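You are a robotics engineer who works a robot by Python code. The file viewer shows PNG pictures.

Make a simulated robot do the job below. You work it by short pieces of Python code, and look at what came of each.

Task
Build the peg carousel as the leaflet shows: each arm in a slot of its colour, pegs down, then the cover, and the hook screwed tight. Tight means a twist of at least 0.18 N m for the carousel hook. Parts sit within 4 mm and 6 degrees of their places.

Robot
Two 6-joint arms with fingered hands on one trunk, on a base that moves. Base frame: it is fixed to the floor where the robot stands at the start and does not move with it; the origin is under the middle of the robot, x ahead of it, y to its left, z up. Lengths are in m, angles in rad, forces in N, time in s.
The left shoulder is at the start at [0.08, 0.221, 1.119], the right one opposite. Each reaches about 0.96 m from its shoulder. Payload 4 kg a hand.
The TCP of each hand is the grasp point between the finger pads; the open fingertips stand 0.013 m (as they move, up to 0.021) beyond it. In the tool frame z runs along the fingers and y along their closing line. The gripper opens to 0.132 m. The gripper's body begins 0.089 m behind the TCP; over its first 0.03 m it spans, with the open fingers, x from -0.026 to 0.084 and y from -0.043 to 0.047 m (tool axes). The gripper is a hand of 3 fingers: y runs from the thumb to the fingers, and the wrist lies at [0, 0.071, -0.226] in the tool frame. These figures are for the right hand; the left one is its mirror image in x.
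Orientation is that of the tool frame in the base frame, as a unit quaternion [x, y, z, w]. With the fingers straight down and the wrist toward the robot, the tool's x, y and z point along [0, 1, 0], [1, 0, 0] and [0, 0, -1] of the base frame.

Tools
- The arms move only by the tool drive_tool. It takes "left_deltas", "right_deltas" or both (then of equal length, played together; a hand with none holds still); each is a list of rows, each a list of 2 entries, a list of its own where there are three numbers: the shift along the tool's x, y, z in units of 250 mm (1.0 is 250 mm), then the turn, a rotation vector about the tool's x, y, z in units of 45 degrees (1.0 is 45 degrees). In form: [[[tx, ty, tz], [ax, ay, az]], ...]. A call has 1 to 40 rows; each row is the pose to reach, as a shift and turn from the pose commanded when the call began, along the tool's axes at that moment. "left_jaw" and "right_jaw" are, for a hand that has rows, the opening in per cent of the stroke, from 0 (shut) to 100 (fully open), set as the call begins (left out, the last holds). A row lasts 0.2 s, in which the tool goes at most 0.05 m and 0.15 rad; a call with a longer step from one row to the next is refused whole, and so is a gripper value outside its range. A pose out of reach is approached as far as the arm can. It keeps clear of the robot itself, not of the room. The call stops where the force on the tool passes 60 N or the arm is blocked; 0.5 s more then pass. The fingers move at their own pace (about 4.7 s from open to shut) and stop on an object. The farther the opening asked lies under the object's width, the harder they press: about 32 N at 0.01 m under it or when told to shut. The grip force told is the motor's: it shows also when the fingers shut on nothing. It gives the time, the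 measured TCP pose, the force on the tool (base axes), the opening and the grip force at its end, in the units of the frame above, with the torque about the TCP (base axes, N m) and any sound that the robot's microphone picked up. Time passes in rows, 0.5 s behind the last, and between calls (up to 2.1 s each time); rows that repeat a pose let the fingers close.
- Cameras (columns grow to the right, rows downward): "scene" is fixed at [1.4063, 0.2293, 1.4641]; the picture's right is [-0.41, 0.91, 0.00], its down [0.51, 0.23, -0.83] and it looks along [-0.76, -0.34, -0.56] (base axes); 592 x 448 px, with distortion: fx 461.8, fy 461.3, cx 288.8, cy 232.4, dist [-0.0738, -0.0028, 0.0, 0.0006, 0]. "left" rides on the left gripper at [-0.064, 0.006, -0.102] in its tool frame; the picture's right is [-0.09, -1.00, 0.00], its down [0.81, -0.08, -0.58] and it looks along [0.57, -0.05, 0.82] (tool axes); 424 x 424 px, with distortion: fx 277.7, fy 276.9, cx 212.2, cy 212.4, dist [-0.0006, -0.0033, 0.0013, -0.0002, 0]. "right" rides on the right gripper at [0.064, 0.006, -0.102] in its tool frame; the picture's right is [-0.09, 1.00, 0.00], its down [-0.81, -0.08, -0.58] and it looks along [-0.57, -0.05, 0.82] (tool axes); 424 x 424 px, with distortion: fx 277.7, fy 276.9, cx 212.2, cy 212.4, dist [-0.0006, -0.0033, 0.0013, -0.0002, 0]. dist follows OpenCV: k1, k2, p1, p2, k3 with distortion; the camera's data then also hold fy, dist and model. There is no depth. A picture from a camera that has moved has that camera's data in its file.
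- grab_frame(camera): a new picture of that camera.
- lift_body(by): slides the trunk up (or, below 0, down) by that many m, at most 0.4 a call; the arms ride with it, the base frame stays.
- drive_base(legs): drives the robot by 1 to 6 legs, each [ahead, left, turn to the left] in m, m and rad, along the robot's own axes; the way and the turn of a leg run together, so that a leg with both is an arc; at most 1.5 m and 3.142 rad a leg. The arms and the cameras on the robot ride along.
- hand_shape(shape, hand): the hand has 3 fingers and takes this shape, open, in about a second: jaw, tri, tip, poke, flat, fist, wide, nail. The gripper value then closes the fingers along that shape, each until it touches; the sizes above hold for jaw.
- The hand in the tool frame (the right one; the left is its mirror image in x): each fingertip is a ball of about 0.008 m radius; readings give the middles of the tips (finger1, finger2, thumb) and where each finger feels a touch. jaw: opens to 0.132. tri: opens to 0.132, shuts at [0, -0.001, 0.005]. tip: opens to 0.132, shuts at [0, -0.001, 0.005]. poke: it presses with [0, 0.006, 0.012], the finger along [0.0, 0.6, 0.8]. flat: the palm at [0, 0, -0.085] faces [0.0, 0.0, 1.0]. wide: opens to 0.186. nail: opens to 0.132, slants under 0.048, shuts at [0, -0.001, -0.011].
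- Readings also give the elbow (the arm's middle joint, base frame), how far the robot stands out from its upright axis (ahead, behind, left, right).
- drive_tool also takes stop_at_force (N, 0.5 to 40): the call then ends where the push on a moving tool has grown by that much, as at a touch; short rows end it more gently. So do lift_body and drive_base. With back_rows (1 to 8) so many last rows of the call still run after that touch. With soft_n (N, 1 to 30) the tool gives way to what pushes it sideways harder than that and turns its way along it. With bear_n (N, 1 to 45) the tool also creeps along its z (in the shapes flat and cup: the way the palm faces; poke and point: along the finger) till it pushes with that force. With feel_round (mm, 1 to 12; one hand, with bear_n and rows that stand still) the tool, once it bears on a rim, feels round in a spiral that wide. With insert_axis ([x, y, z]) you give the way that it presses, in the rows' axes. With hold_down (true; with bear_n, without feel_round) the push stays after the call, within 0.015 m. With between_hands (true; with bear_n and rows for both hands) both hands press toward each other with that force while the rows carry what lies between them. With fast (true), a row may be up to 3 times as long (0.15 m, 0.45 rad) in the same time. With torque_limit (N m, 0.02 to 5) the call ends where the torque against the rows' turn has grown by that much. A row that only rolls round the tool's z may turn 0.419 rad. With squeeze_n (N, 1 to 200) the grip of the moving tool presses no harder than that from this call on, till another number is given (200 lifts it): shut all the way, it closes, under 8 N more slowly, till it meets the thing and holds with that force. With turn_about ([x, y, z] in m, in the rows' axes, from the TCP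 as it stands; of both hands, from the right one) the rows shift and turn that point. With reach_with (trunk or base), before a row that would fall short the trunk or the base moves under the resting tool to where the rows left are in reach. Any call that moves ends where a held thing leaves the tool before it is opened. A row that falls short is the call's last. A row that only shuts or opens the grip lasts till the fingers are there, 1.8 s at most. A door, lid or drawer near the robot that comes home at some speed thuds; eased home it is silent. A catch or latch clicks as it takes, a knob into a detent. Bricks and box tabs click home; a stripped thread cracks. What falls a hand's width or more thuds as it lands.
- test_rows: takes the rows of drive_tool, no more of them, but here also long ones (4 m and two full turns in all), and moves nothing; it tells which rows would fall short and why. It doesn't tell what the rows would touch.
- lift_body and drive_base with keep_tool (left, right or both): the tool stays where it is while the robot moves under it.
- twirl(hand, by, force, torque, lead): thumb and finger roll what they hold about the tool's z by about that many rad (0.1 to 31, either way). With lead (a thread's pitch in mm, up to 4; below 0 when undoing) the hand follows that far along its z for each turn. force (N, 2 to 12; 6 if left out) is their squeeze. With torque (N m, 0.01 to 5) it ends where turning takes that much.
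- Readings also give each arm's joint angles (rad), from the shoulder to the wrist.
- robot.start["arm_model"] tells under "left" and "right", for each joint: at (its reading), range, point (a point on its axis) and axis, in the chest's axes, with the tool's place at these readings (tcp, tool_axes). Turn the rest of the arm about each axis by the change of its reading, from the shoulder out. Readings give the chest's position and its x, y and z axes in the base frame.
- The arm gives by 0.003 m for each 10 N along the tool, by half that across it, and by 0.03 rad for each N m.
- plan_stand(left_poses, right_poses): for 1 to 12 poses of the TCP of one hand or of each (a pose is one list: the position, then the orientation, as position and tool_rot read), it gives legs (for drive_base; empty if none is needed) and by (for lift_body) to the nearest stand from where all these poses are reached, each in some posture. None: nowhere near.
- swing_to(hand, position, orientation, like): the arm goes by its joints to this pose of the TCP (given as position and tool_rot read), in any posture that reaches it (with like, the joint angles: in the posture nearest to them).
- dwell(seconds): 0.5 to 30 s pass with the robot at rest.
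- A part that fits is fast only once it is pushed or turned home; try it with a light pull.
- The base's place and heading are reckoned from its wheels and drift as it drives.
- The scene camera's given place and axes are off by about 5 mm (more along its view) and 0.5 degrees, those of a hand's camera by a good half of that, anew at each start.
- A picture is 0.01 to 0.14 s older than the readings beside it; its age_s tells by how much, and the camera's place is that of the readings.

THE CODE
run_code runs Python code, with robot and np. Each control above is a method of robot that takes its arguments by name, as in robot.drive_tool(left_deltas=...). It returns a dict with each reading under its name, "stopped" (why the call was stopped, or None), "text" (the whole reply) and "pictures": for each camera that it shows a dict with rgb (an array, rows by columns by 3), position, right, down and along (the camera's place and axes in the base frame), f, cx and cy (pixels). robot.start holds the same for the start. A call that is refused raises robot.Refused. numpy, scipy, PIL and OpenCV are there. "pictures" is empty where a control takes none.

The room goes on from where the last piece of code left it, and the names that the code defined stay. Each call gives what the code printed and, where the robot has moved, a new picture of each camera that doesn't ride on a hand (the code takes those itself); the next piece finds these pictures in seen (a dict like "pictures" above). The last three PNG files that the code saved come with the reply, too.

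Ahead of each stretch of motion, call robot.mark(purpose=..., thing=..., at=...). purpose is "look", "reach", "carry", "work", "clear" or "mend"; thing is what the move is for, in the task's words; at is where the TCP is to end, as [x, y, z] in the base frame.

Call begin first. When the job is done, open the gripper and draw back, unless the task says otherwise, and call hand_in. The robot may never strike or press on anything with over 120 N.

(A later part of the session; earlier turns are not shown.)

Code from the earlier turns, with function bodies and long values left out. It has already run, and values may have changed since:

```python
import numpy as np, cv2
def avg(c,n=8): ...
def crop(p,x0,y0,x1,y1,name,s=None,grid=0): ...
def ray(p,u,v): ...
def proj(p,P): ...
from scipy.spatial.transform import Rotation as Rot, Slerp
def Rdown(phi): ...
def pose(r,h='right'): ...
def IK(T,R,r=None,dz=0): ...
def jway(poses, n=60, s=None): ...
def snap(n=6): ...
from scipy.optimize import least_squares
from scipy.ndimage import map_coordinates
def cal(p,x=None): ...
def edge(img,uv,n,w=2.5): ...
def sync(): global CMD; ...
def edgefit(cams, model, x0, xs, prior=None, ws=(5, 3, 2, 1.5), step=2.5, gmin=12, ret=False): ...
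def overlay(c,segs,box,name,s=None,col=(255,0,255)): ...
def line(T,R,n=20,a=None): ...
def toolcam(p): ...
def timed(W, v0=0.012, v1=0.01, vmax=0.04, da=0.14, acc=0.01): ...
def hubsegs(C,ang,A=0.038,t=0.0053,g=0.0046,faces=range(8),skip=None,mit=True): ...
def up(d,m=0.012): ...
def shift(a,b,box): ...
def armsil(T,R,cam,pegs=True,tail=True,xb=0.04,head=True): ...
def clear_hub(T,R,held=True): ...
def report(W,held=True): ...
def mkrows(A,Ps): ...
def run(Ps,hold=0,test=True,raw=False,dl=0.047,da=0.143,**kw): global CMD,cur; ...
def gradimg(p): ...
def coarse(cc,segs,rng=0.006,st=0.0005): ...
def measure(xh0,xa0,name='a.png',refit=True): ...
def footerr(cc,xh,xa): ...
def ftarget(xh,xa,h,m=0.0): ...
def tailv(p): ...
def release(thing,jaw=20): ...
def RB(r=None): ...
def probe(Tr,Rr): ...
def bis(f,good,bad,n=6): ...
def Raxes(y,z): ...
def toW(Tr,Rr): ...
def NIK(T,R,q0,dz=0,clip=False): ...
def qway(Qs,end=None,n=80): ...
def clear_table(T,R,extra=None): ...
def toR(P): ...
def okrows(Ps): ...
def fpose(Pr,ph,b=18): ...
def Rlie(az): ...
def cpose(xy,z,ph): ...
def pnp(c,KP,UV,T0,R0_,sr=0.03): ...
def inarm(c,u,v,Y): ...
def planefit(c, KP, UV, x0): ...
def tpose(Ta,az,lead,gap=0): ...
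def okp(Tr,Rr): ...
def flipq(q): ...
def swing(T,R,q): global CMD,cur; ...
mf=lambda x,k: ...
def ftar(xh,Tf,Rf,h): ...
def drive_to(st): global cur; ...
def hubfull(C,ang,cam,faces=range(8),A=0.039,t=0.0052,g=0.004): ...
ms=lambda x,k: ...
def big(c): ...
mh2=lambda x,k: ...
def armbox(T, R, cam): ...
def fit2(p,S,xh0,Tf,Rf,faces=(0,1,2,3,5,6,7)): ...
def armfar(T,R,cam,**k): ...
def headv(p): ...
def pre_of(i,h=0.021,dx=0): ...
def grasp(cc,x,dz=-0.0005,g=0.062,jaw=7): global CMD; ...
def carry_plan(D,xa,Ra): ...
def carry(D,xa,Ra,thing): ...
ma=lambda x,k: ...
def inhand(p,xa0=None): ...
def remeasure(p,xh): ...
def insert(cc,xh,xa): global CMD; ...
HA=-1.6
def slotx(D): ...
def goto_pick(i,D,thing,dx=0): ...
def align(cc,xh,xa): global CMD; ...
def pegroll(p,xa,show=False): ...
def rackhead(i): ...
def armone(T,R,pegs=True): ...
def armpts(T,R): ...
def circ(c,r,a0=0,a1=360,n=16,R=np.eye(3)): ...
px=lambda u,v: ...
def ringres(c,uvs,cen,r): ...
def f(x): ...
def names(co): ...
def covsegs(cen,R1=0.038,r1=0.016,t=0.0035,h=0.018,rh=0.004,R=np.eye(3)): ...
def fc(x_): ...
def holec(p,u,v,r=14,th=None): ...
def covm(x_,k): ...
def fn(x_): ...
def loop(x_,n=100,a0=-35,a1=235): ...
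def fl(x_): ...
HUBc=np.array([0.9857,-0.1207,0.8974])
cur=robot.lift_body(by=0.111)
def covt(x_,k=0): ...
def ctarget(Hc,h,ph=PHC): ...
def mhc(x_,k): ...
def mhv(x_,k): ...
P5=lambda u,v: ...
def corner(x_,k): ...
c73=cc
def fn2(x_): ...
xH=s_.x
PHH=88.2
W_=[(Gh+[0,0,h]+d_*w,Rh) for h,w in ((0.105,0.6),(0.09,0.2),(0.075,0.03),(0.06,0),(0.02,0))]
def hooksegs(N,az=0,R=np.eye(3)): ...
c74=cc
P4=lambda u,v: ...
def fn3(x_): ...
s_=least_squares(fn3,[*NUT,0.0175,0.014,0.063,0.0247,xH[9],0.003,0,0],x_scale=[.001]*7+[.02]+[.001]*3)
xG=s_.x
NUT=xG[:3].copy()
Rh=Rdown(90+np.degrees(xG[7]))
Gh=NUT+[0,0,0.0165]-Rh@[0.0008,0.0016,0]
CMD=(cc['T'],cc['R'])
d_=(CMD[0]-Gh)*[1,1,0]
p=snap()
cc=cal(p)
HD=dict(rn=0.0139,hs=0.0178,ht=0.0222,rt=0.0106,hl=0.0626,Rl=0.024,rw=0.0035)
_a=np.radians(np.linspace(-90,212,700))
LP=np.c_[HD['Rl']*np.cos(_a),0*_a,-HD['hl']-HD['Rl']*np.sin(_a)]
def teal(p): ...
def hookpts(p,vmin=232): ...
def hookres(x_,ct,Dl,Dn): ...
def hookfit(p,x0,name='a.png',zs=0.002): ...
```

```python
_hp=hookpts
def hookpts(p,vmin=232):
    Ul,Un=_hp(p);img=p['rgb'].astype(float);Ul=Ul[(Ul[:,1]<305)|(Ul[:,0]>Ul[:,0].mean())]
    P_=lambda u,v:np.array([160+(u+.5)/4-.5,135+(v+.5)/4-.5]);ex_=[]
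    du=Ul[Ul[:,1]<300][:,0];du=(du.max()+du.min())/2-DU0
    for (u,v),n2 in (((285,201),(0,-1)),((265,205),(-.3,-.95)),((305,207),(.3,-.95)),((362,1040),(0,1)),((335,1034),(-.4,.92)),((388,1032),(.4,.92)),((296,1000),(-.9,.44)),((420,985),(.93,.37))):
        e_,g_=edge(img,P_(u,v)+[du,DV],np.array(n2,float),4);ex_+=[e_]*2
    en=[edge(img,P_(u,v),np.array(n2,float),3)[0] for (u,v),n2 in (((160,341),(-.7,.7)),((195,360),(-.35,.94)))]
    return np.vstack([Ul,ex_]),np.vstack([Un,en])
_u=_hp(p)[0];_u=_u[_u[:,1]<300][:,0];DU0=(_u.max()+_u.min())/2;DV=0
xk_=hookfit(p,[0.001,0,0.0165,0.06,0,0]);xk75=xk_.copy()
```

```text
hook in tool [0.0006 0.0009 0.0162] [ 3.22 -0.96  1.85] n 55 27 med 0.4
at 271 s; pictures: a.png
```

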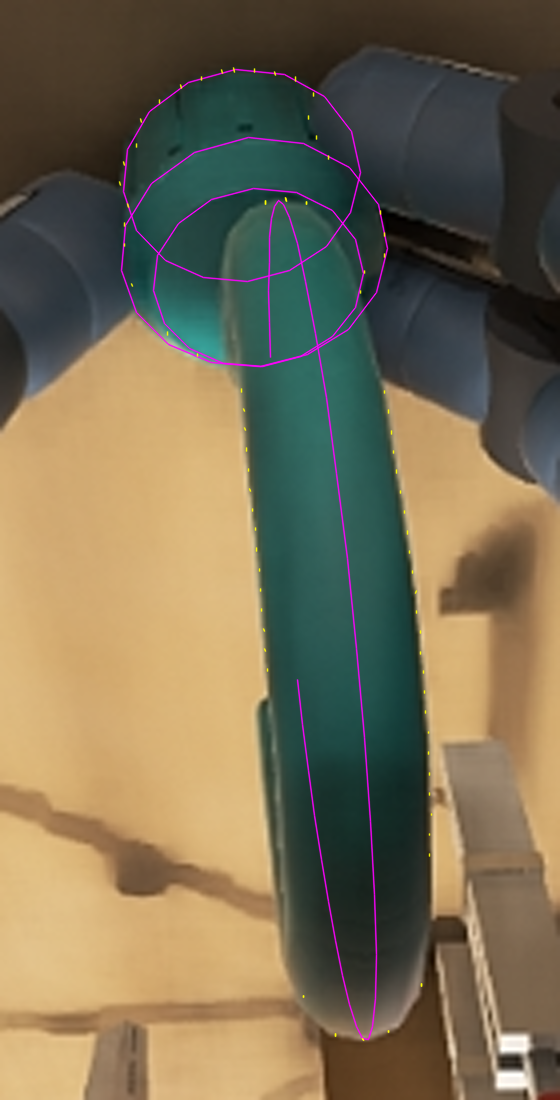

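```python
def kR(x_): return Rot.from_rotvec([x_[3],x_[4]+np.radians(0.7),0]).as_matrix()
def htarget(C_,h,ph,x_):
    R_=Rdown(ph)@kR(x_).T;return np.array(C_)+[0,0,h]-R_@x_[:3],R_
HUBn=HUBc+[0.0,-0.003,0]
for h in (0.030,0.024,0.018):
    Q=[IK(*htarget(HUBn,h,ph,xk_)) for ph in range(122,-219,-5)]
    print(h,sum(q is None for q in Q),round(min(q[3] for q in Q if q is not None),2),round(min(q[5]+2.007 for q in Q if q is not None),3),Q[0][6].round(2),Q[-1][6].round(2))
sync();G_=CMD[0].copy();PH0=122
end=htarget(HUBn+Rdown(PH0)@[0.0013,-0.0016,0],0.034,PH0,xk_);Rr=lambda ph:Rdown(ph)@kR(xk_).T
W_=jway([(G_+[0,0,0.03],Rr(89)),(G_+[0.012,0,0.085],Rr(92)),(np.array([0.835,-0.135,0.955]),Rr(102)),(np.array([0.955,-0.126,0.961]),Rr(118)),end],n=50)
print(np.round([w[0] for w in W_[::4]],3).tolist(),[round(IK(*w)[6],2) for w in W_[::6]])
robot.mark(purpose='carry',thing='hook',at=list(map(float,htarget(HUBn,0.026,PH0,xk_)[0])))
run(timed(W_,v0=0.01,v1=0.007,acc=0.008),raw=True)
p=snap();cc=cal(p)
overlay(cc,hubsegs(HUBn,np.radians(HA),0.039)+circ(HUBn+[0,0,0.018],0.015),(80,20,360,424),'b.png',s=3)
xk_=hookfit(p,xk_,zs=0.0007)
```

```text
0.03 0 0.76 0.032 -2.9 2.88
0.024 0 0.72 0.059 -2.9 2.88
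0.018 0 0.68 0.087 -2.89 2.87
[[0.76, -0.141, 0.832], [0.759, -0.141, 0.842], [0.76, -0.141, 0.855], [0.762, -0.142, 0.872], [0.766, -0.142, 0.893], [0.772, -0.142, 0.913], [0.789, -0.14, 0.932], [0.822, -0.136, 0.951], [0.858, -0.134, 0.959], [0.903, -0.131, 0.962], [0.944, -0.127, 0.962], [0.967, -0.125, 0.958], [0.984, -0.126, 0.95]] [np.float64(-2.52), np.float64(-2.61), np.float64(-2.68), np.float64(-2.73), np.float64(-2.78), np.float64(-2.82), np.float64(-2.86), np.float64(-2.89), np.float64(-2.9)]
t 273.9 stop None T [ 0.9882 -0.1262  0.9473] phi 121.81 z [-0.0412  0.0423 -0.9983] F [-0.2, 0.9, 0.0] M [0.0, 0.0, -0.02] open 0.0198 grip 12.7 q [0.473, 0.182, 0.0, 1.367, -0.155, -0.922, -2.899] chest z 1.585
    right_touch : [[0.0076, 0.0122, 0.0035], [-0.0079, 0.0121, 0.0056], [0.0, -0.0118, 0.0029]]
    right joints allow a turn about the tool's z of : [5.934, 0.0]
view 76
hook in tool [0.0008 0.0002 0.0158] [ 3.28 -0.12  2.57] n 61 26 med 0.67
at 274 s; pictures: scene, b.png, a.png
```

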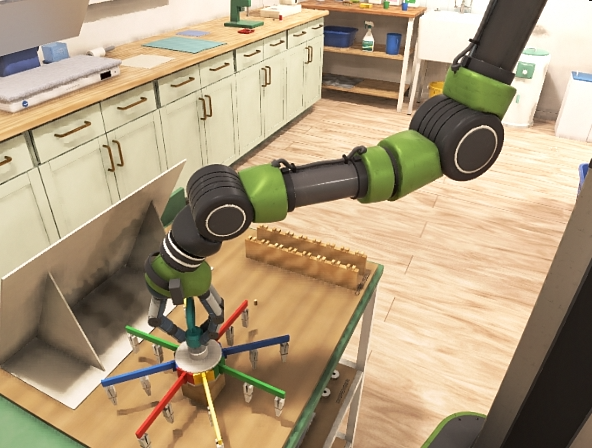

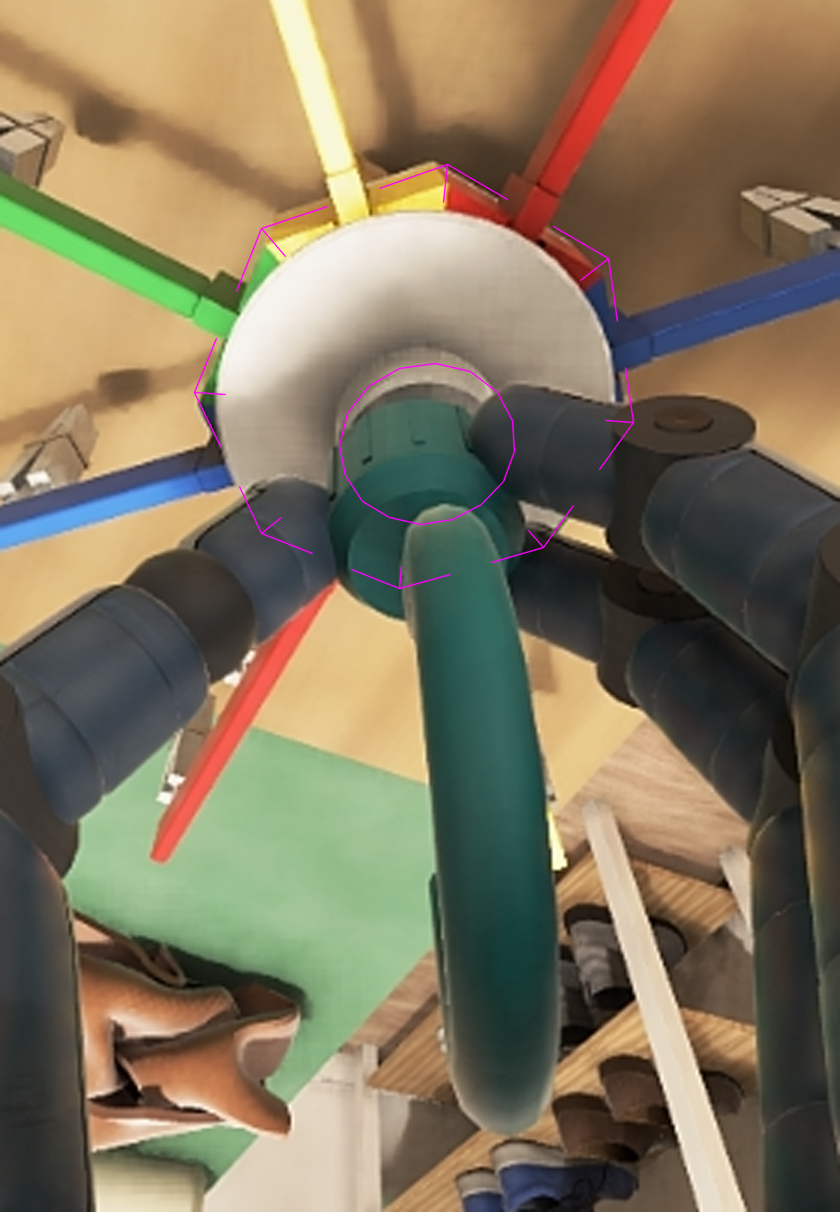

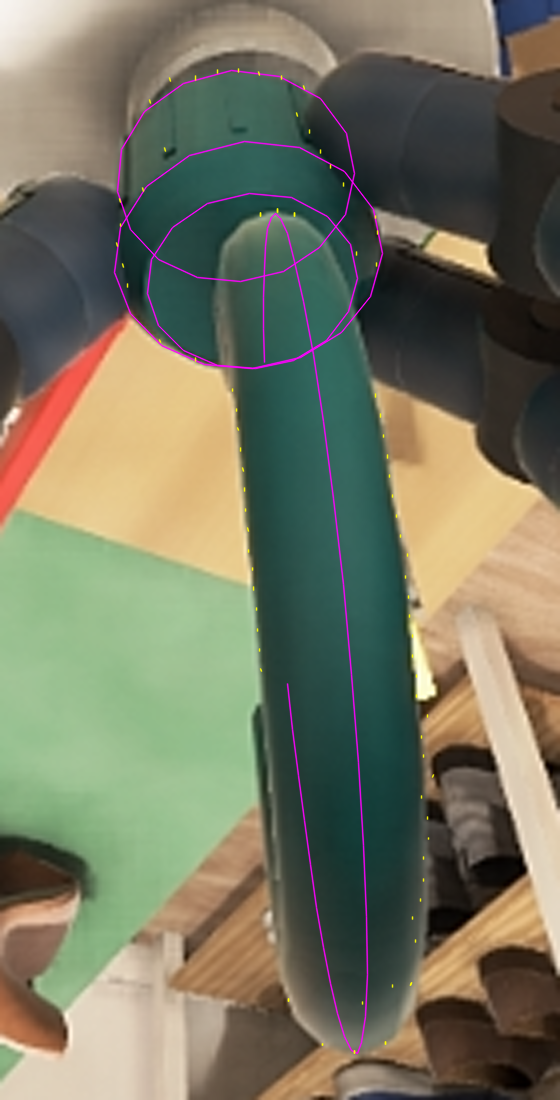

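```python
crop(p,135,60,305,200,'b.png',s=6,grid=10)
S=avg('scene',8);crop(S,165,275,275,385,'c.png',grid=10)
P3=lambda u,v:(80+(u+.5)/3-.5,20+(v+.5)/3-.5)
# corner k lies at azimuth ang+22.5+45k, ang = HA: yellow(Δ45) face is at 225
ob=[(4,P3(445,190)),(5,P3(264,247)),(3,P3(599,280)),(6,P3(200,399))]
s_=least_squares(lambda x_:np.concatenate([proj(cc,corner(x_,k)[None])[0]-u for k,u in ob]),[0.985,-0.121,np.radians(HA),0.897],x_scale=[.001,.001,.02,.001]);print(s_.x,np.degrees(s_.x[2]),s_.fun.round(1))
def mhk(x_,k):
    C_=np.array([x_[0],x_[1],x_[3]]);return hubsegs(C_,x_[2],0.039,t=0.003,faces=(4,5,6))
xh=edgefit([cc],mhk,s_.x,[.002,.002,.02,.002],ws=(2,1.5,1.2));print(xh[[0,1,3]],np.degrees(xh[2]))
Hc=xh[[0,1,3]];print('nut foot - hub',(cc['T']+cc['R']@xk_[:3]-Hc)*1000,cc['T'],'axis',cc['R']@kR(xk_)[:,2])
overlay(cc,mhk(xh,0)+circ(Hc+[0,0,0.018],0.0148)+circ(Hc+[0,0,0.004],0.0148)+circ(Hc+[0,0,0.002],0.0375,n=32),(135,60,305,200),'a.png',s=6)
```

```text
[ 0.9898 -0.122  -0.045   0.8927] -2.578488455340333 [ 0.1 -0.4  0.9 -0.2 -0.6  0.  -0.5  0.7]
fit n 56 rms px 0.24
[ 0.9885 -0.1222  0.8959] -1.9239745006802784
nut foot - hub [-2.5111 -4.5063 33.9509] [ 0.9874 -0.1272  0.9456] axis [-0.0183 -0.0123 -0.9998]
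at 274 s; pictures: b.png, c.png, a.png
```

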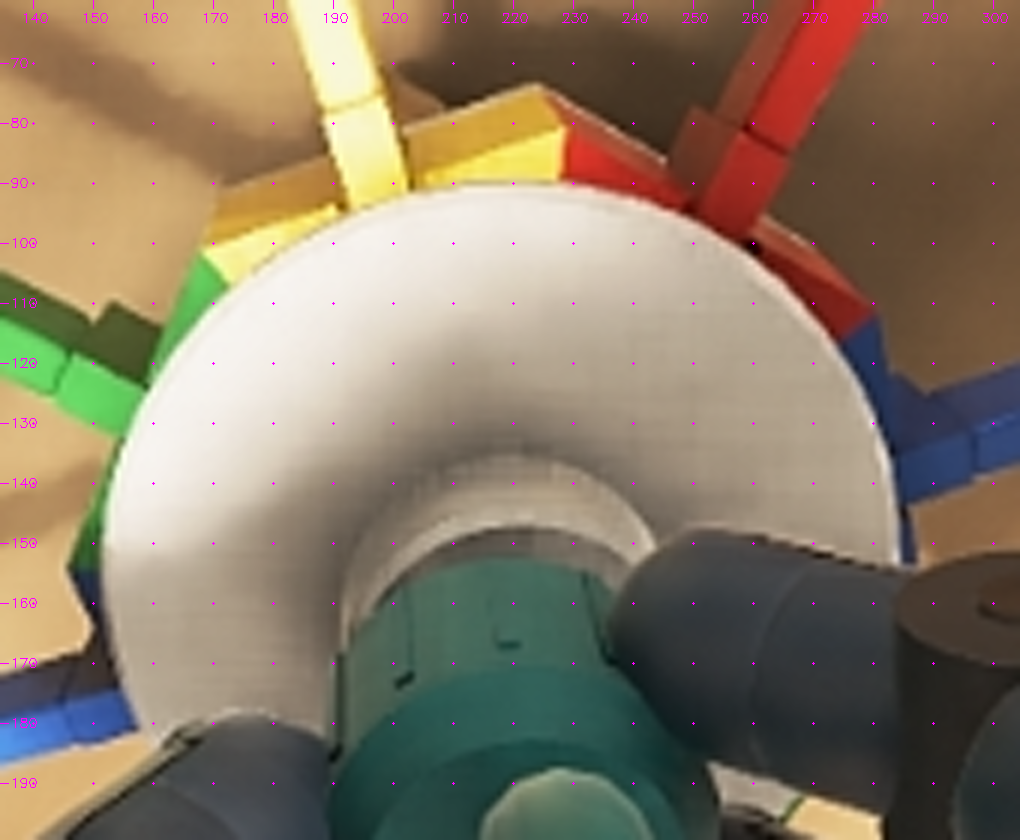

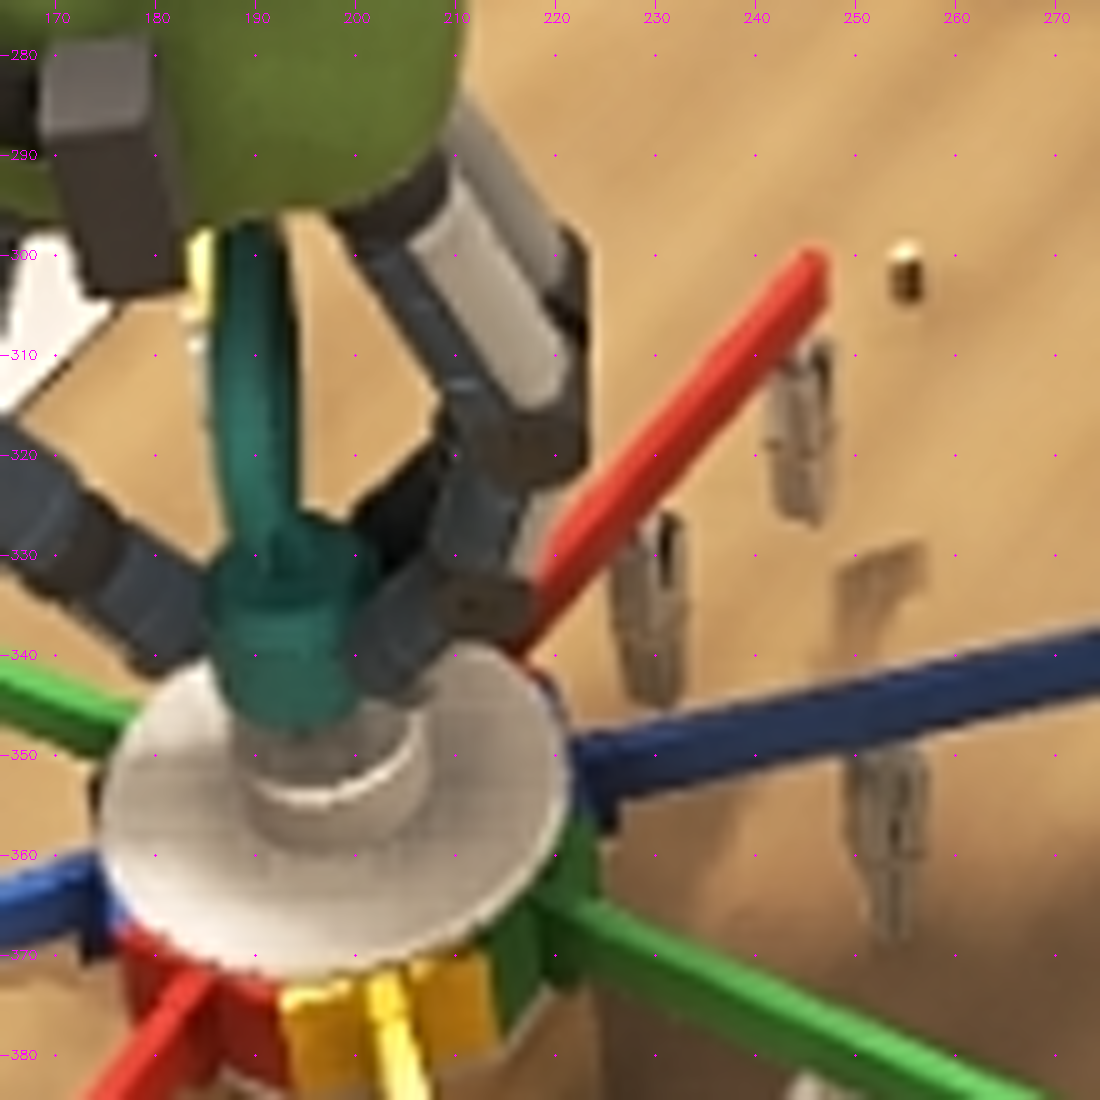

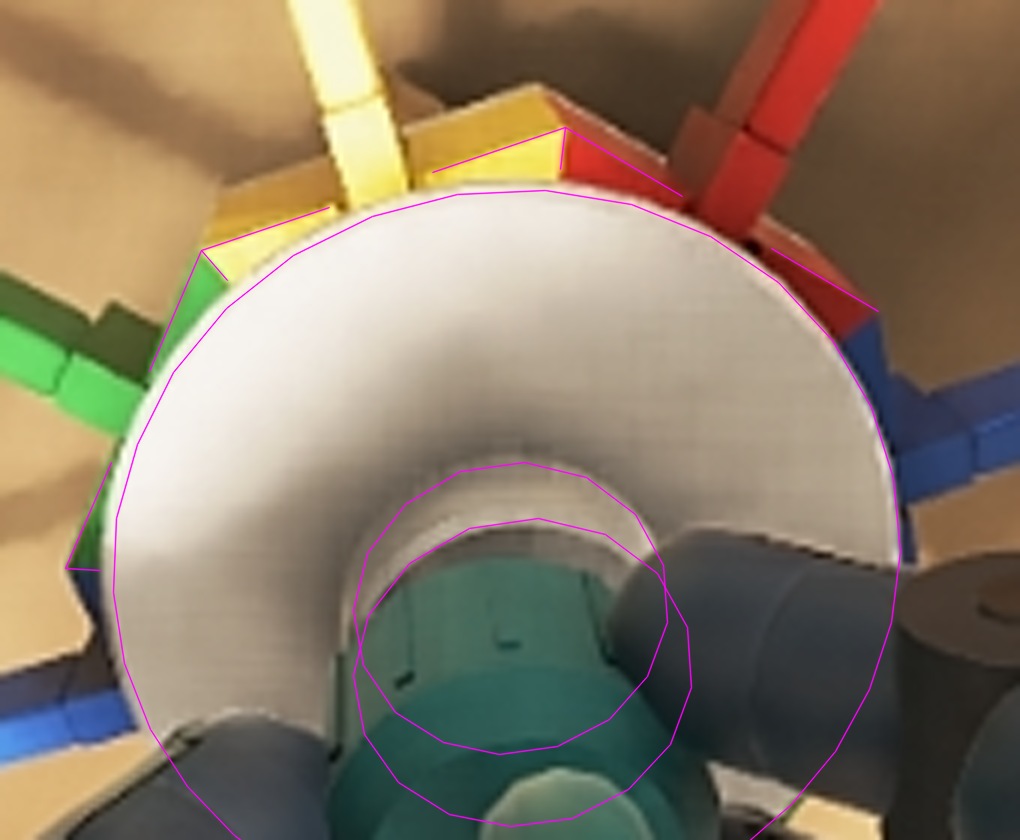

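```python
PH0=121.5;CMD=(cc['T'],cc['R'])
run(line(*htarget(Hc,0.031,PH0,xk_),n=2),raw=True,stop_at_force=2.5)
def look(name='b.png'):
    global p,cc,xh,Hc
    p=snap();cc=cal(p);x0_=np.array(xh);x0_[:2]+=coarse(cc,mhk(x0_,0),0.004,0.0004)
    xh=edgefit([cc],mhk,x0_,[.003,.003,.02,.002],ws=(2.5,1.5,1.2));print('hub',xh[[0,1,3]],np.degrees(xh[2]).round(2));Hc=xh[[0,1,3]]
    overlay(cc,mhk(xh,0),(120,50,330,240),name,s=5)
look();xk_=hookfit(p,xk_,zs=0.0007)
print('nut foot - hub',(cc['T']+cc['R']@xk_[:3]-Hc)*1000,cc['T'],'axis',cc['R']@kR(xk_)[:,2])
```

```text
t 274.8 stop None T [ 0.9894 -0.1209  0.943 ] phi 121.38 z [-0.0176  0.0553 -0.9983] F [-0.7, -0.9, -0.3] M [-0.02, -0.01, 0.0] open 0.0198 grip 12.6 q [0.475, 0.175, 0.0, 1.368, -0.136, -0.911, -2.89] chest z 1.585
    right_touch : [[0.0076, 0.0123, 0.0039], [-0.0079, 0.0124, 0.0047], [0.0002, -0.0118, 0.0029]]
    right joints allow a turn about the tool's z of : [5.934, 0.0]
view 77
fit n 57 rms px 0.25
hub [ 0.9865 -0.1227  0.8975] -1.98
hook in tool [0.0012 0.0013 0.014 ] [ 2.52 -3.72  0.79] n 60 36 med 1.03
nut foot - hub [-0.911   0.6332 32.81  ] [ 0.9875 -0.1233  0.9443] axis [ 0.0507  0.0446 -0.9977]
at 275 s; pictures: scene, b.png, a.png
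```

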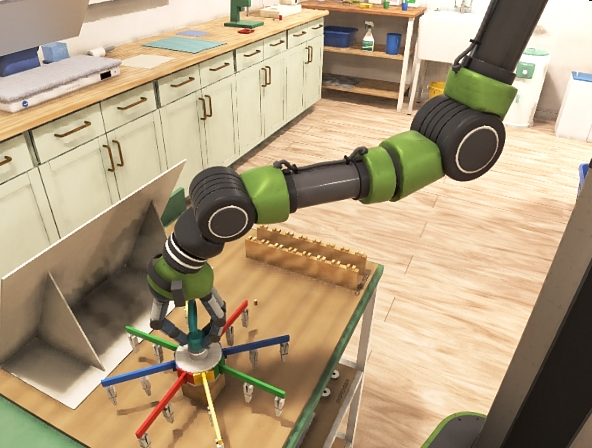

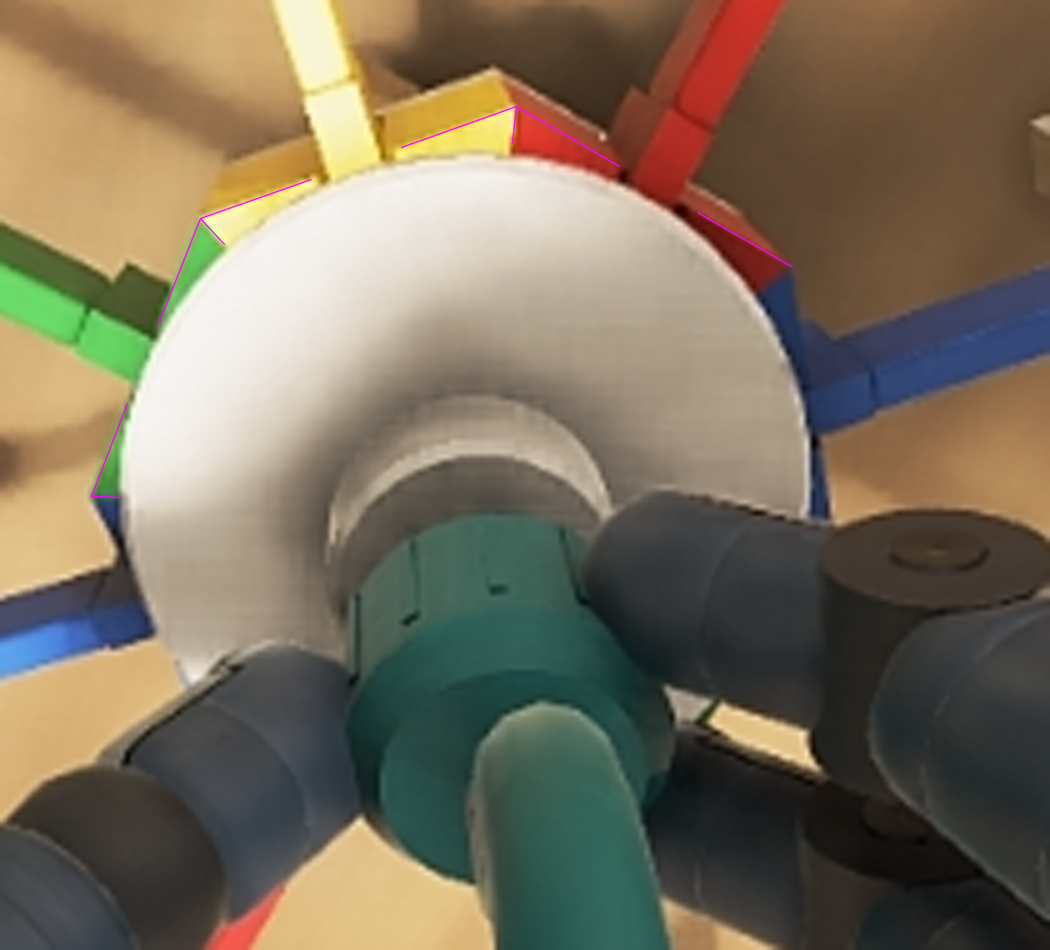

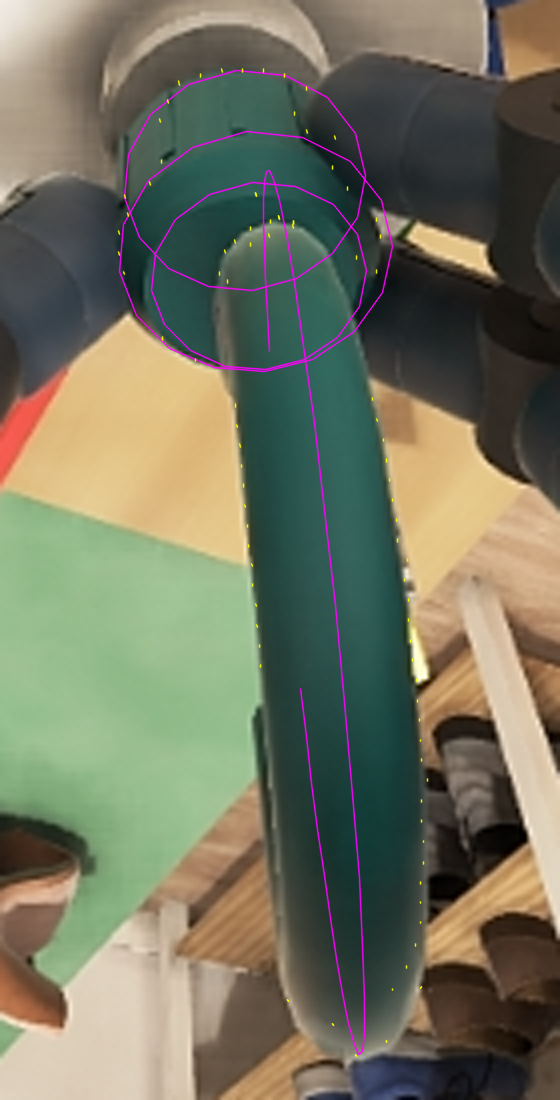

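```python
_hp2=hookpts
def hookpts(p,vmin=232):
    Ul,Un=_hp2(p);a=Ul[:-16];a=a[a[:,1]<300]
    k=(Un[:,1]<160)&(Un[:,0]<234)|(Un[:,0]<192)|(Un[:,1]>212)
    return np.vstack([a,Ul[-16:]]),Un[k]
DV=5.0
xk_=hookfit(p,[0.0008,0.0002,0.0158,*np.radians([3.2,0.3,2.4])],zs=0.0007)
print('nut foot - hub',(cc['T']+cc['R']@xk_[:3]-Hc)*1000,cc['T'],'axis',cc['R']@kR(xk_)[:,2],pose(cur)[1]@kR(xk_)[:,2])
```

```text
hook in tool [0.0013 0.0008 0.0151] [3.08 0.79 1.59] n 43 13 med 0.62
nut foot - hub [-0.8295  0.1797 31.715 ] [ 0.9875 -0.1233  0.9443] axis [-0.0114 -0.0045 -0.9999] [-0.0117 -0.0041 -0.9999]
at 275 s; pictures: a.png
```

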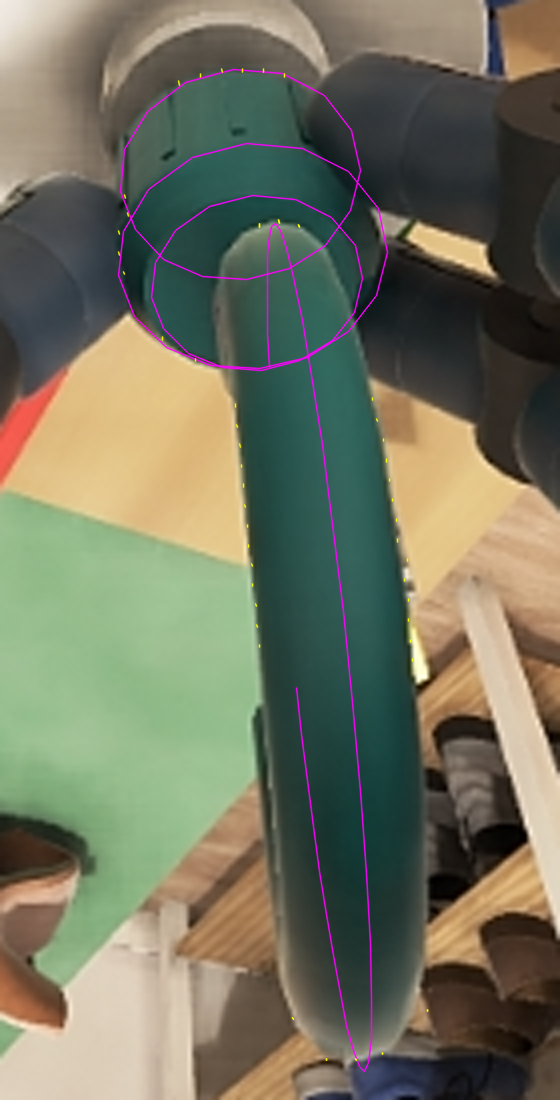

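```python
xk_=np.r_[0.001,0.0005,0.0157,np.radians([3.15,0.4,2.0])]
print((cc['T']+cc['R']@xk_[:3]-Hc)*1000)
CMD=(cc['T'],cc['R'])
run([htarget(Hc,h,PH0,xk_) for h in (0.0295,0.028,0.0265,0.025,0.0235,0.022,0.0205,0.019,0.0175)],raw=True,stop_at_force=2.5)
look();xk2=hookfit(p,xk_,zs=0.0007)
print('nut foot - hub',(cc['T']+cc['R']@xk2[:3]-Hc)*1000,(cc['T']+cc['R']@xk_[:3]-Hc)*1000,cc['T'],'axis',cc['R']@kR(xk2)[:,2])
print([l for l in cur['text'].split('\n') if any(w in l for w in ('sound','click','hear','thud'))])
```

```text
[-0.4203  0.1606 31.0762]
t 276.1 stop stopped in row 4 (right hand): the force on the tool changed by as much as was asked; the commanded pose now lies on the row's line, as far along as the tool got T [ 0.9888 -0.1225  0.9415] phi 121.38 z [-0.0181  0.0572 -0.9982] F [-2.1, -2.0, -4.3] M [0.0, 0.03, 0.03] open 0.0185 grip 18.1 q [0.475, 0.176, 0.0, 1.356, -0.134, -0.902, -2.892] chest z 1.5855
    right_touch : [[0.0098, 0.0126, 0.0043], [-0.0079, 0.0115, 0.0039], [0.0, -0.012, 0.0029]]
    right joints allow a turn about the tool's z of : [5.934, 0.0]
    stopped in row 4 (right hand) : the force on the tool changed by as much as was asked; the commanded pose now lies on the row's line, as far along as the tool got
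view 78
fit n 59 rms px 0.24
hub [ 0.9889 -0.1221  0.8981] -2.03
hook in tool [0.0014 0.0011 0.0156] [1.84 1.17 1.2 ] n 43 15 med 0.62
nut foot - hub [-1.7808 -0.3808 26.5758] [-1.0786 -0.6822 26.4574] [ 0.9892 -0.1235  0.9402] axis [-0.0284  0.0118 -0.9995]
[]
at 276 s; pictures: scene, b.png, a.png
```

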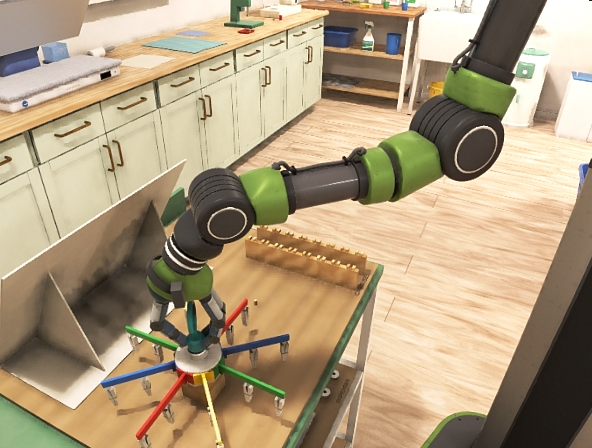

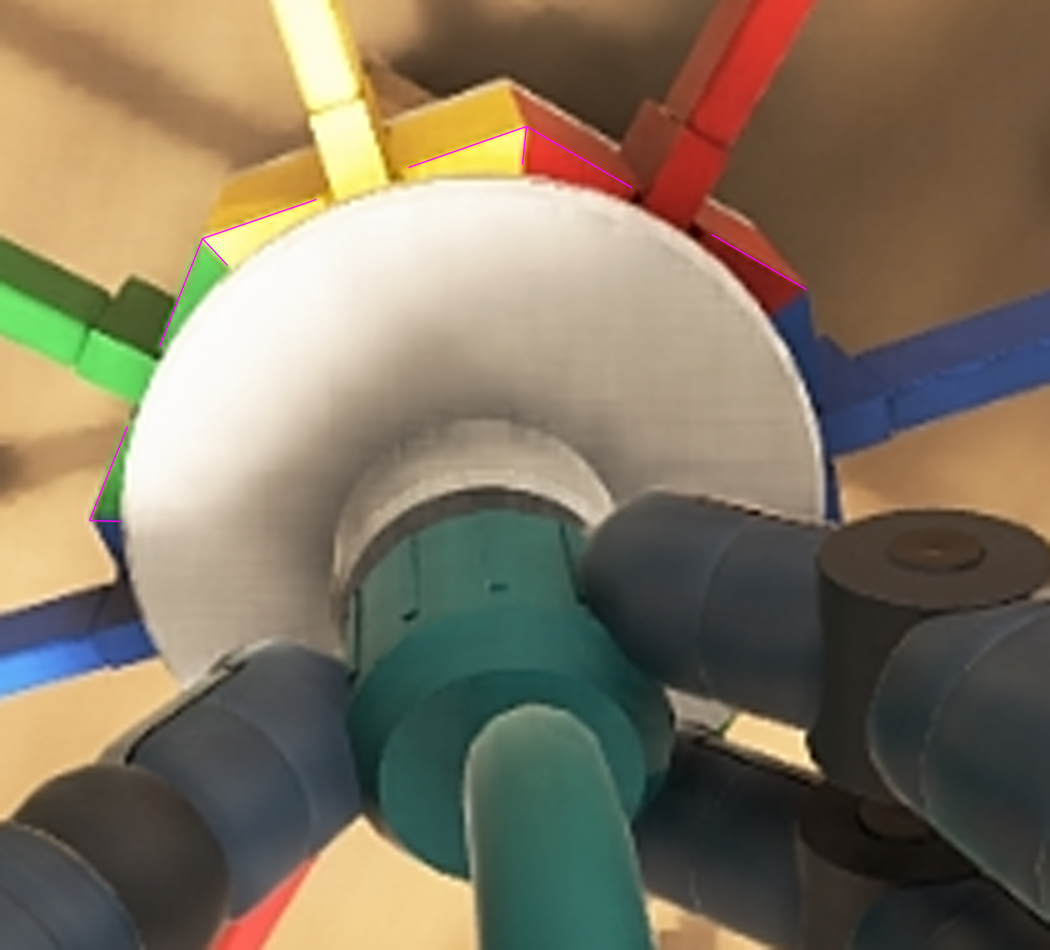

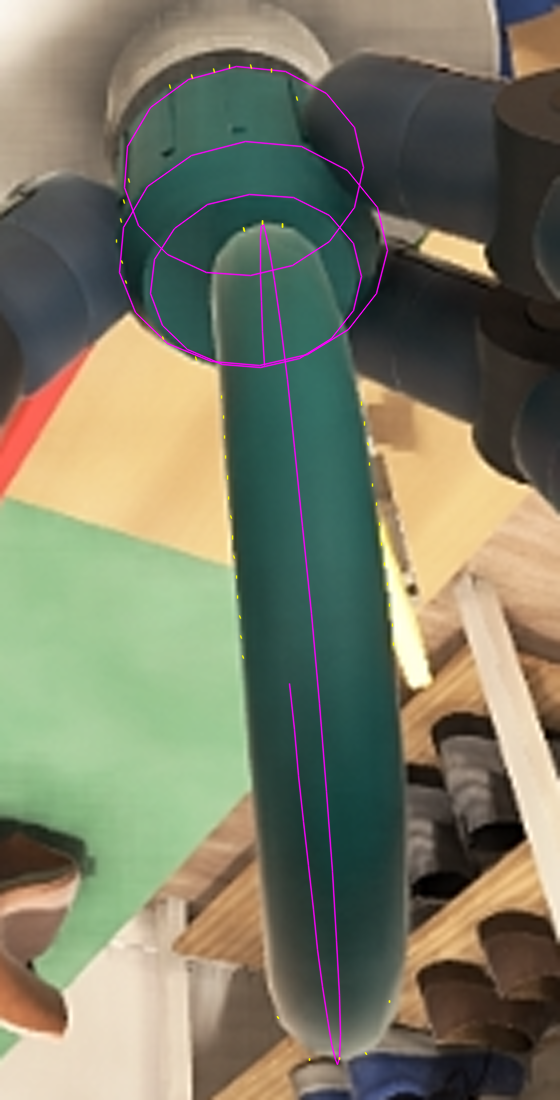

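```python
S76=S;S=avg('scene',8)
TAILS=[(247,301),(289,338),(286,395),(140,436),(104,383),(127,329),(185,300),(221,441)]
def tails(S,S0=None):
    S0=S0 or S76;g0=S0['rgb'].astype(np.float32);g1=S['rgb'].astype(np.float32);out=[]
    ch=lambda g:g/(g.sum(2,keepdims=True)+30)
    a,b=ch(g0),ch(g1)
    for u,v in TAILS:
        yy,xx=np.mgrid[v-5:v+6,u-6:u+7]
        f_=lambda d:np.concatenate([(map_coordinates(b[...,k],[yy+d[1],xx+d[0]],order=3)-a[yy,xx,k]).ravel() for k in range(3)])
        out.append(least_squares(f_,[0.1,0.1],diff_step=0.3).x.round(2).tolist())
    return out
print(tails(S))
crop(S,150,285,250,395,'c.png',grid=10)
for rows_,kw in (([[[0,0,0],[0,0,0.5]]],{}),([[[0,0,0.002],[0,0,0.5]]],{}),([[[0,0,0],[0,0,0.5]]],dict(turn_about=[0,0.001,0])),([[[0,0,0],[0,0.02,0.5]]],{})):
    try:print(robot.test_rows(right_deltas=rows_,**kw)['text'][:200])
    except Exception as e:print('refused',e)
```

```text
[[-0.04, -1.4], [0.0, -1.05], [-0.1, 0.23], [0.27, 1.56], [0.09, 1.08], [-0.11, 0.03], [0.93, 3.58], [0.03, 1.0]]
every row is in reach
right fingertips at the last pose, as now bent (base frame): [[0.975, -0.109, 0.938], [0.999, -0.105, 0.938], [0.993, -0.14, 0.937]]
every row is in reach
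right fingertips at the last pose, as now bent (base frame): [[0.975, -0.109, 0.938], [0.999, -0.105, 0.938], [0.993, -0.14, 0.937]]
every row is in reach
right fingertips at the last pose, as now bent (base frame): [[0.975, -0.109, 0.938], [0.999, -0.105, 0.938], [0.992, -0.141, 0.937]]
every row is in reach
right fingertips at the last pose, as now bent (base frame): [[0.975, -0.109, 0.938], [0.999, -0.105, 0.938], [0.993, -0.14, 0.937]]
at 276 s; pictures: scene, c.png
```

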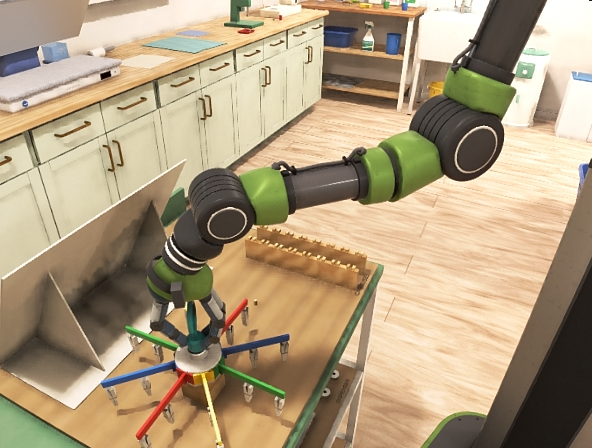

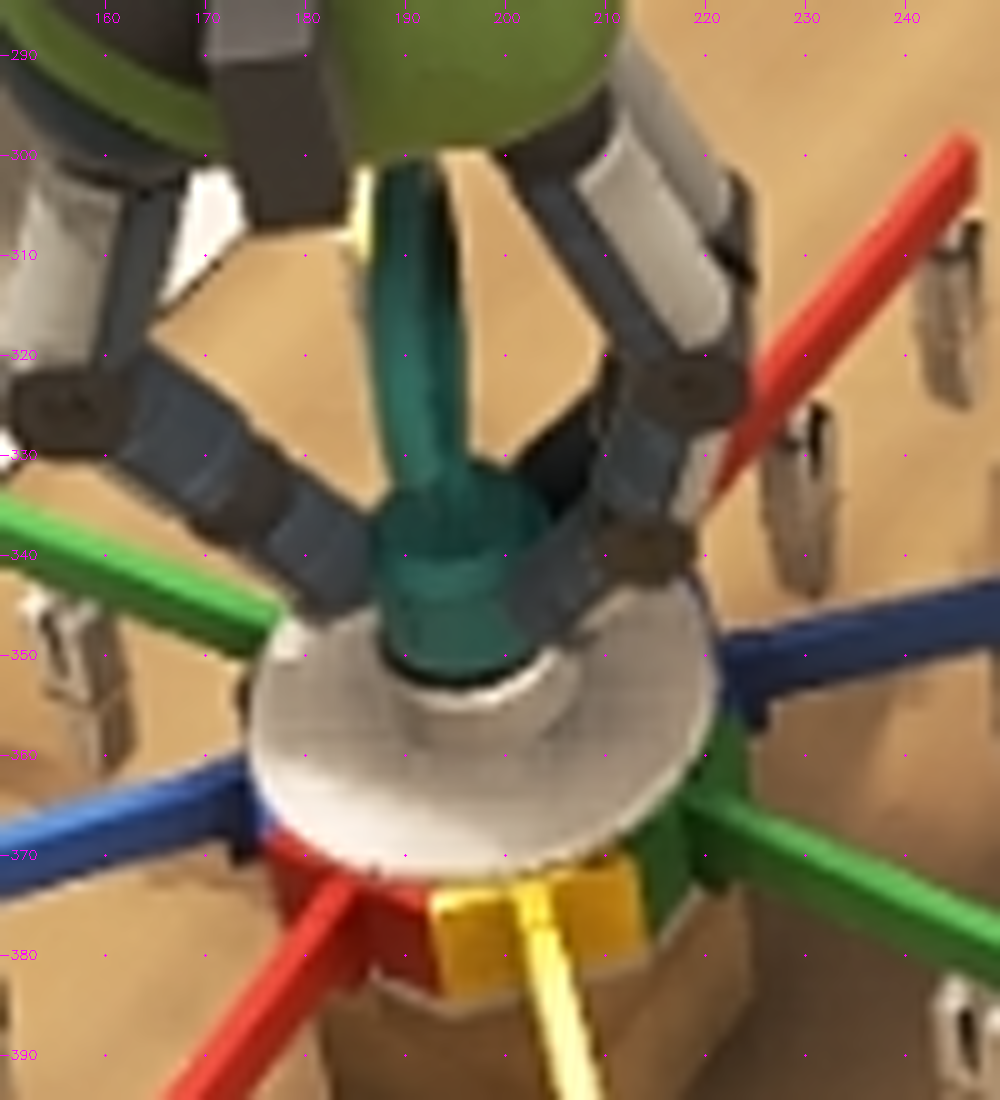

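```python
PIV=np.array([0,0.0022,0.004])
def stroke(ph1,Rk,shift=np.zeros(3),step=8.2,piv=None,lead=0.0,ramp=True):
    piv=PIV if piv is None else piv
    T0,R0_=CMD;A_=T0+R0_@piv;M_=R0_@Rk;ph0=np.degrees(np.arctan2(M_[1,1],M_[0,1]));ph0=ph0-360 if ph0>132 else ph0
    dR=Rot.from_matrix((Rdown(ph0)@Rk.T).T@R0_).as_rotvec();n=int(np.ceil(abs(ph1-ph0)/step))+(1 if ramp else 0)
    w=np.ones(n)
    if ramp:w[0]=w[-1]=0.5
    out=[]
    for i,s in enumerate(np.cumsum(w)/w.sum()):
        b=min(1,(i+1)/3);R_=Rdown(ph0+s*(ph1-ph0))@Rk.T@Rot.from_rotvec(dR*(1-b)).as_matrix()
        out.append((A_+b*np.array(shift)+[0,0,lead*s*(ph1-ph0)/360]-R_@piv,R_))
    return out
def extra():
    print({k:v for k,v in cur.items() if k not in ('text','pictures') and not k.startswith(('left','right_','chest','right j')) })
sync();Rk_=Rot.from_rotvec(np.radians([2.3,0.9,0])).as_matrix()
print(okrows(stroke(-219,Rk_,[-0.0006,-0.0005,-0.001],step=9)))
robot.mark(purpose='work',thing='hook',at=list(map(float,CMD[0]-[0,0,0.008])))
run(stroke(0,Rk_,[-0.0006,-0.0005,-0.001]),raw=True,bear_n=3,torque_limit=0.15);extra()
p=snap();cc=cal(p);crop(p,100,40,340,424,'a.png',s=3)
S=avg('scene',6);print(tails(S))
```

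```text
every row is in reach
right fingertips at the last pose, as now bent (base frame): [[0.97, -0.122, 0.937], [0.985, -0.103, 0.937], [1.004, -0.134, 0.937]]
t 279.8 stop None T [ 0.9861 -0.1227  0.9388] phi 0.43 z [ 0.0411 -0.0182 -0.999 ] F [-2.7, 0.5, 3.3] M [-0.02, 0.04, 0.03] open 0.0185 grip 17.8 q [0.405, 0.487, 0.0, 0.892, -0.464, -1.847, -0.775] chest z 1.5854
    right_touch : [[0.0089, 0.012, 0.0037], [-0.0081, 0.0119, 0.0049], [0.0006, -0.0123, 0.0021]]
    right joints allow a turn about the tool's z of : [3.84, -2.094]
{'stopped': None, 'clock': 279.8, 'trunk travel left (down, up)': [-0.838, 0.002], 'robot x, y, heading': [0.6548, 0.489, -0.349], 'stands out': [0.807, 0.29, 0.292, 0.503]}
view 79
[[0.41, 0.18], [0.67, -0.18], [-0.22, 0.63], [-0.34, 0.22], [0.02, -0.11], [0.39, -0.0], [7.92, 5.78], [-0.43, 0.41]]
at 280 s; pictures: scene, a.png
```

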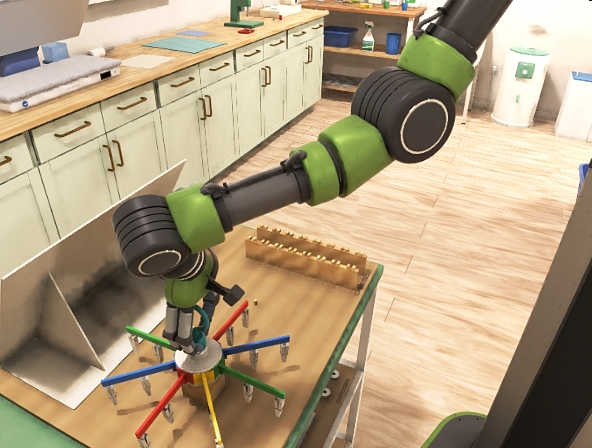

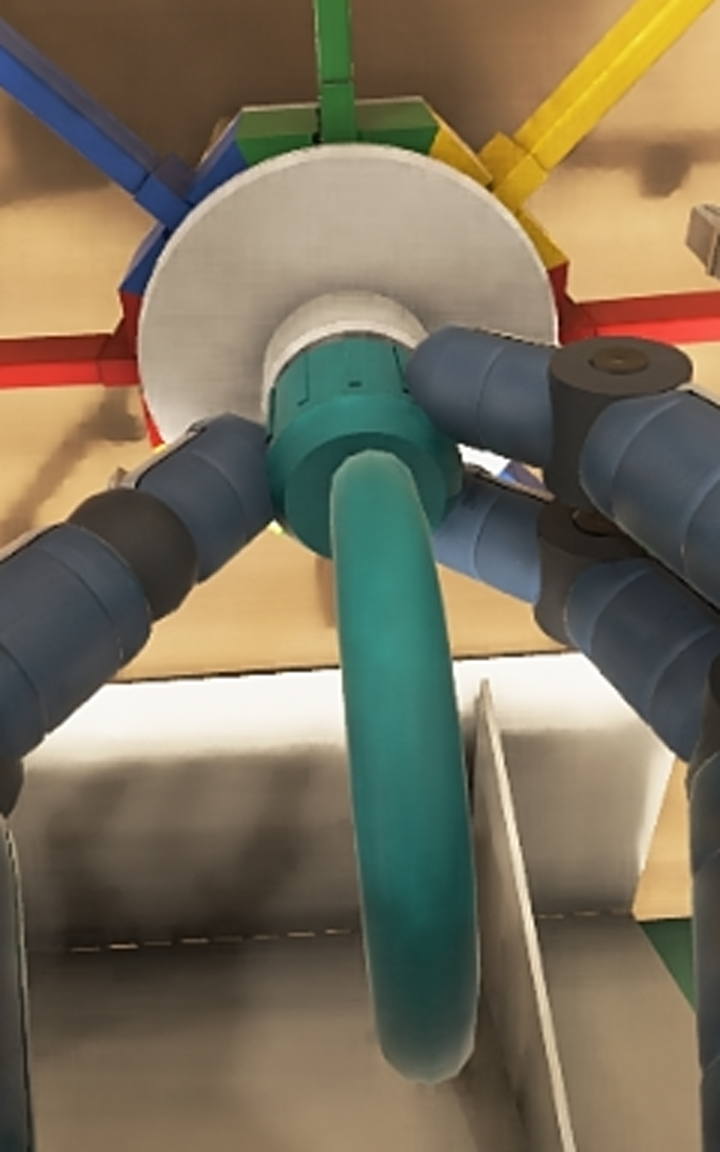

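```python
CMD=(np.r_[CMD[0][:2],(cur['right_position'][2]+cc['T'][2])/2],CMD[1])
run(stroke(-219,Rk_,[-0.0004,0,0]),raw=True,bear_n=3,torque_limit=0.15);extra()
def look(name='b.png',box=(120,50,330,240),s=5):
    global p,cc,xh,Hc
    p=snap();cc=cal(p);az=np.degrees(np.arctan2(cc['R'][1,0],cc['R'][0,0]));k0=int(round((az-np.degrees(xh[2]))/45))
    m_=lambda x_,k:hubsegs(np.array([x_[0],x_[1],x_[3]]),x_[2],0.039,t=0.003,faces=(k0-1,k0,k0+1))
    x0_=np.r_[xh[:3],0.8974];x0_[:2]+=coarse(cc,m_(x0_,0),0.005,0.0004)
    xh=edgefit([cc],m_,x0_,[.003,.003,.02,.002],ws=(2.5,1.5,1.2));Hc=xh[[0,1,3]];print('hub',Hc,np.degrees(xh[2]).round(2),'in tool',(cc['R'].T@(Hc-cc['T'])*1000).round(1))
    overlay(cc,m_(xh,0),box,name,s=s)
look();xk2=hookfit(p,xk_,zs=0.0007)
print('nut foot - hub',(cc['T']+cc['R']@xk2[:3]-Hc)*1000)
S=avg('scene',6);print(tails(S));crop(S,150,285,250,395,'c.png',grid=10)
```

```text
t 286.1 stop None T [ 0.9894 -0.1222  0.9384] phi 141.1 z [-0.0163  0.0388 -0.9991] F [-3.5, -1.1, 2.7] M [0.03, 0.04, 0.09] open 0.0185 grip 18.2 q [0.524, 0.169, 0.0, 1.354, 0.178, -0.88, 2.885] chest z 1.5851
    right_touch : [[0.0092, 0.0119, 0.004], [-0.0077, 0.0125, 0.0045], [0.0003, -0.0115, 0.0029]]
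    right joints allow a turn about the tool's z of : [0.0, -5.934]
{'stopped': None, 'clock': 286.1, 'trunk travel left (down, up)': [-0.838, 0.002], 'robot x, y, heading': [0.6548, 0.489, -0.349], 'stands out': [0.807, 0.29, 0.292, 0.547]}
view 80
fit n 60 rms px 0.21
hub [ 0.9879 -0.1215  0.8969] -2.7 in tool [-0.1 -0.4 40.3]
hook in tool [0.0012 0.001  0.0151] [1.31 0.72 0.24] n 44 12 med 0.57
nut foot - hub [-1.5306 -1.0477 25.1945]
[[1.0, -0.05], [0.61, 0.7], [-0.54, 1.11], [-0.74, 0.28], [0.13, -0.36], [1.0, -0.52], [-3.1, 0.69], [-0.92, 0.91]]
at 286 s; pictures: scene, b.png, a.png, c.png
```

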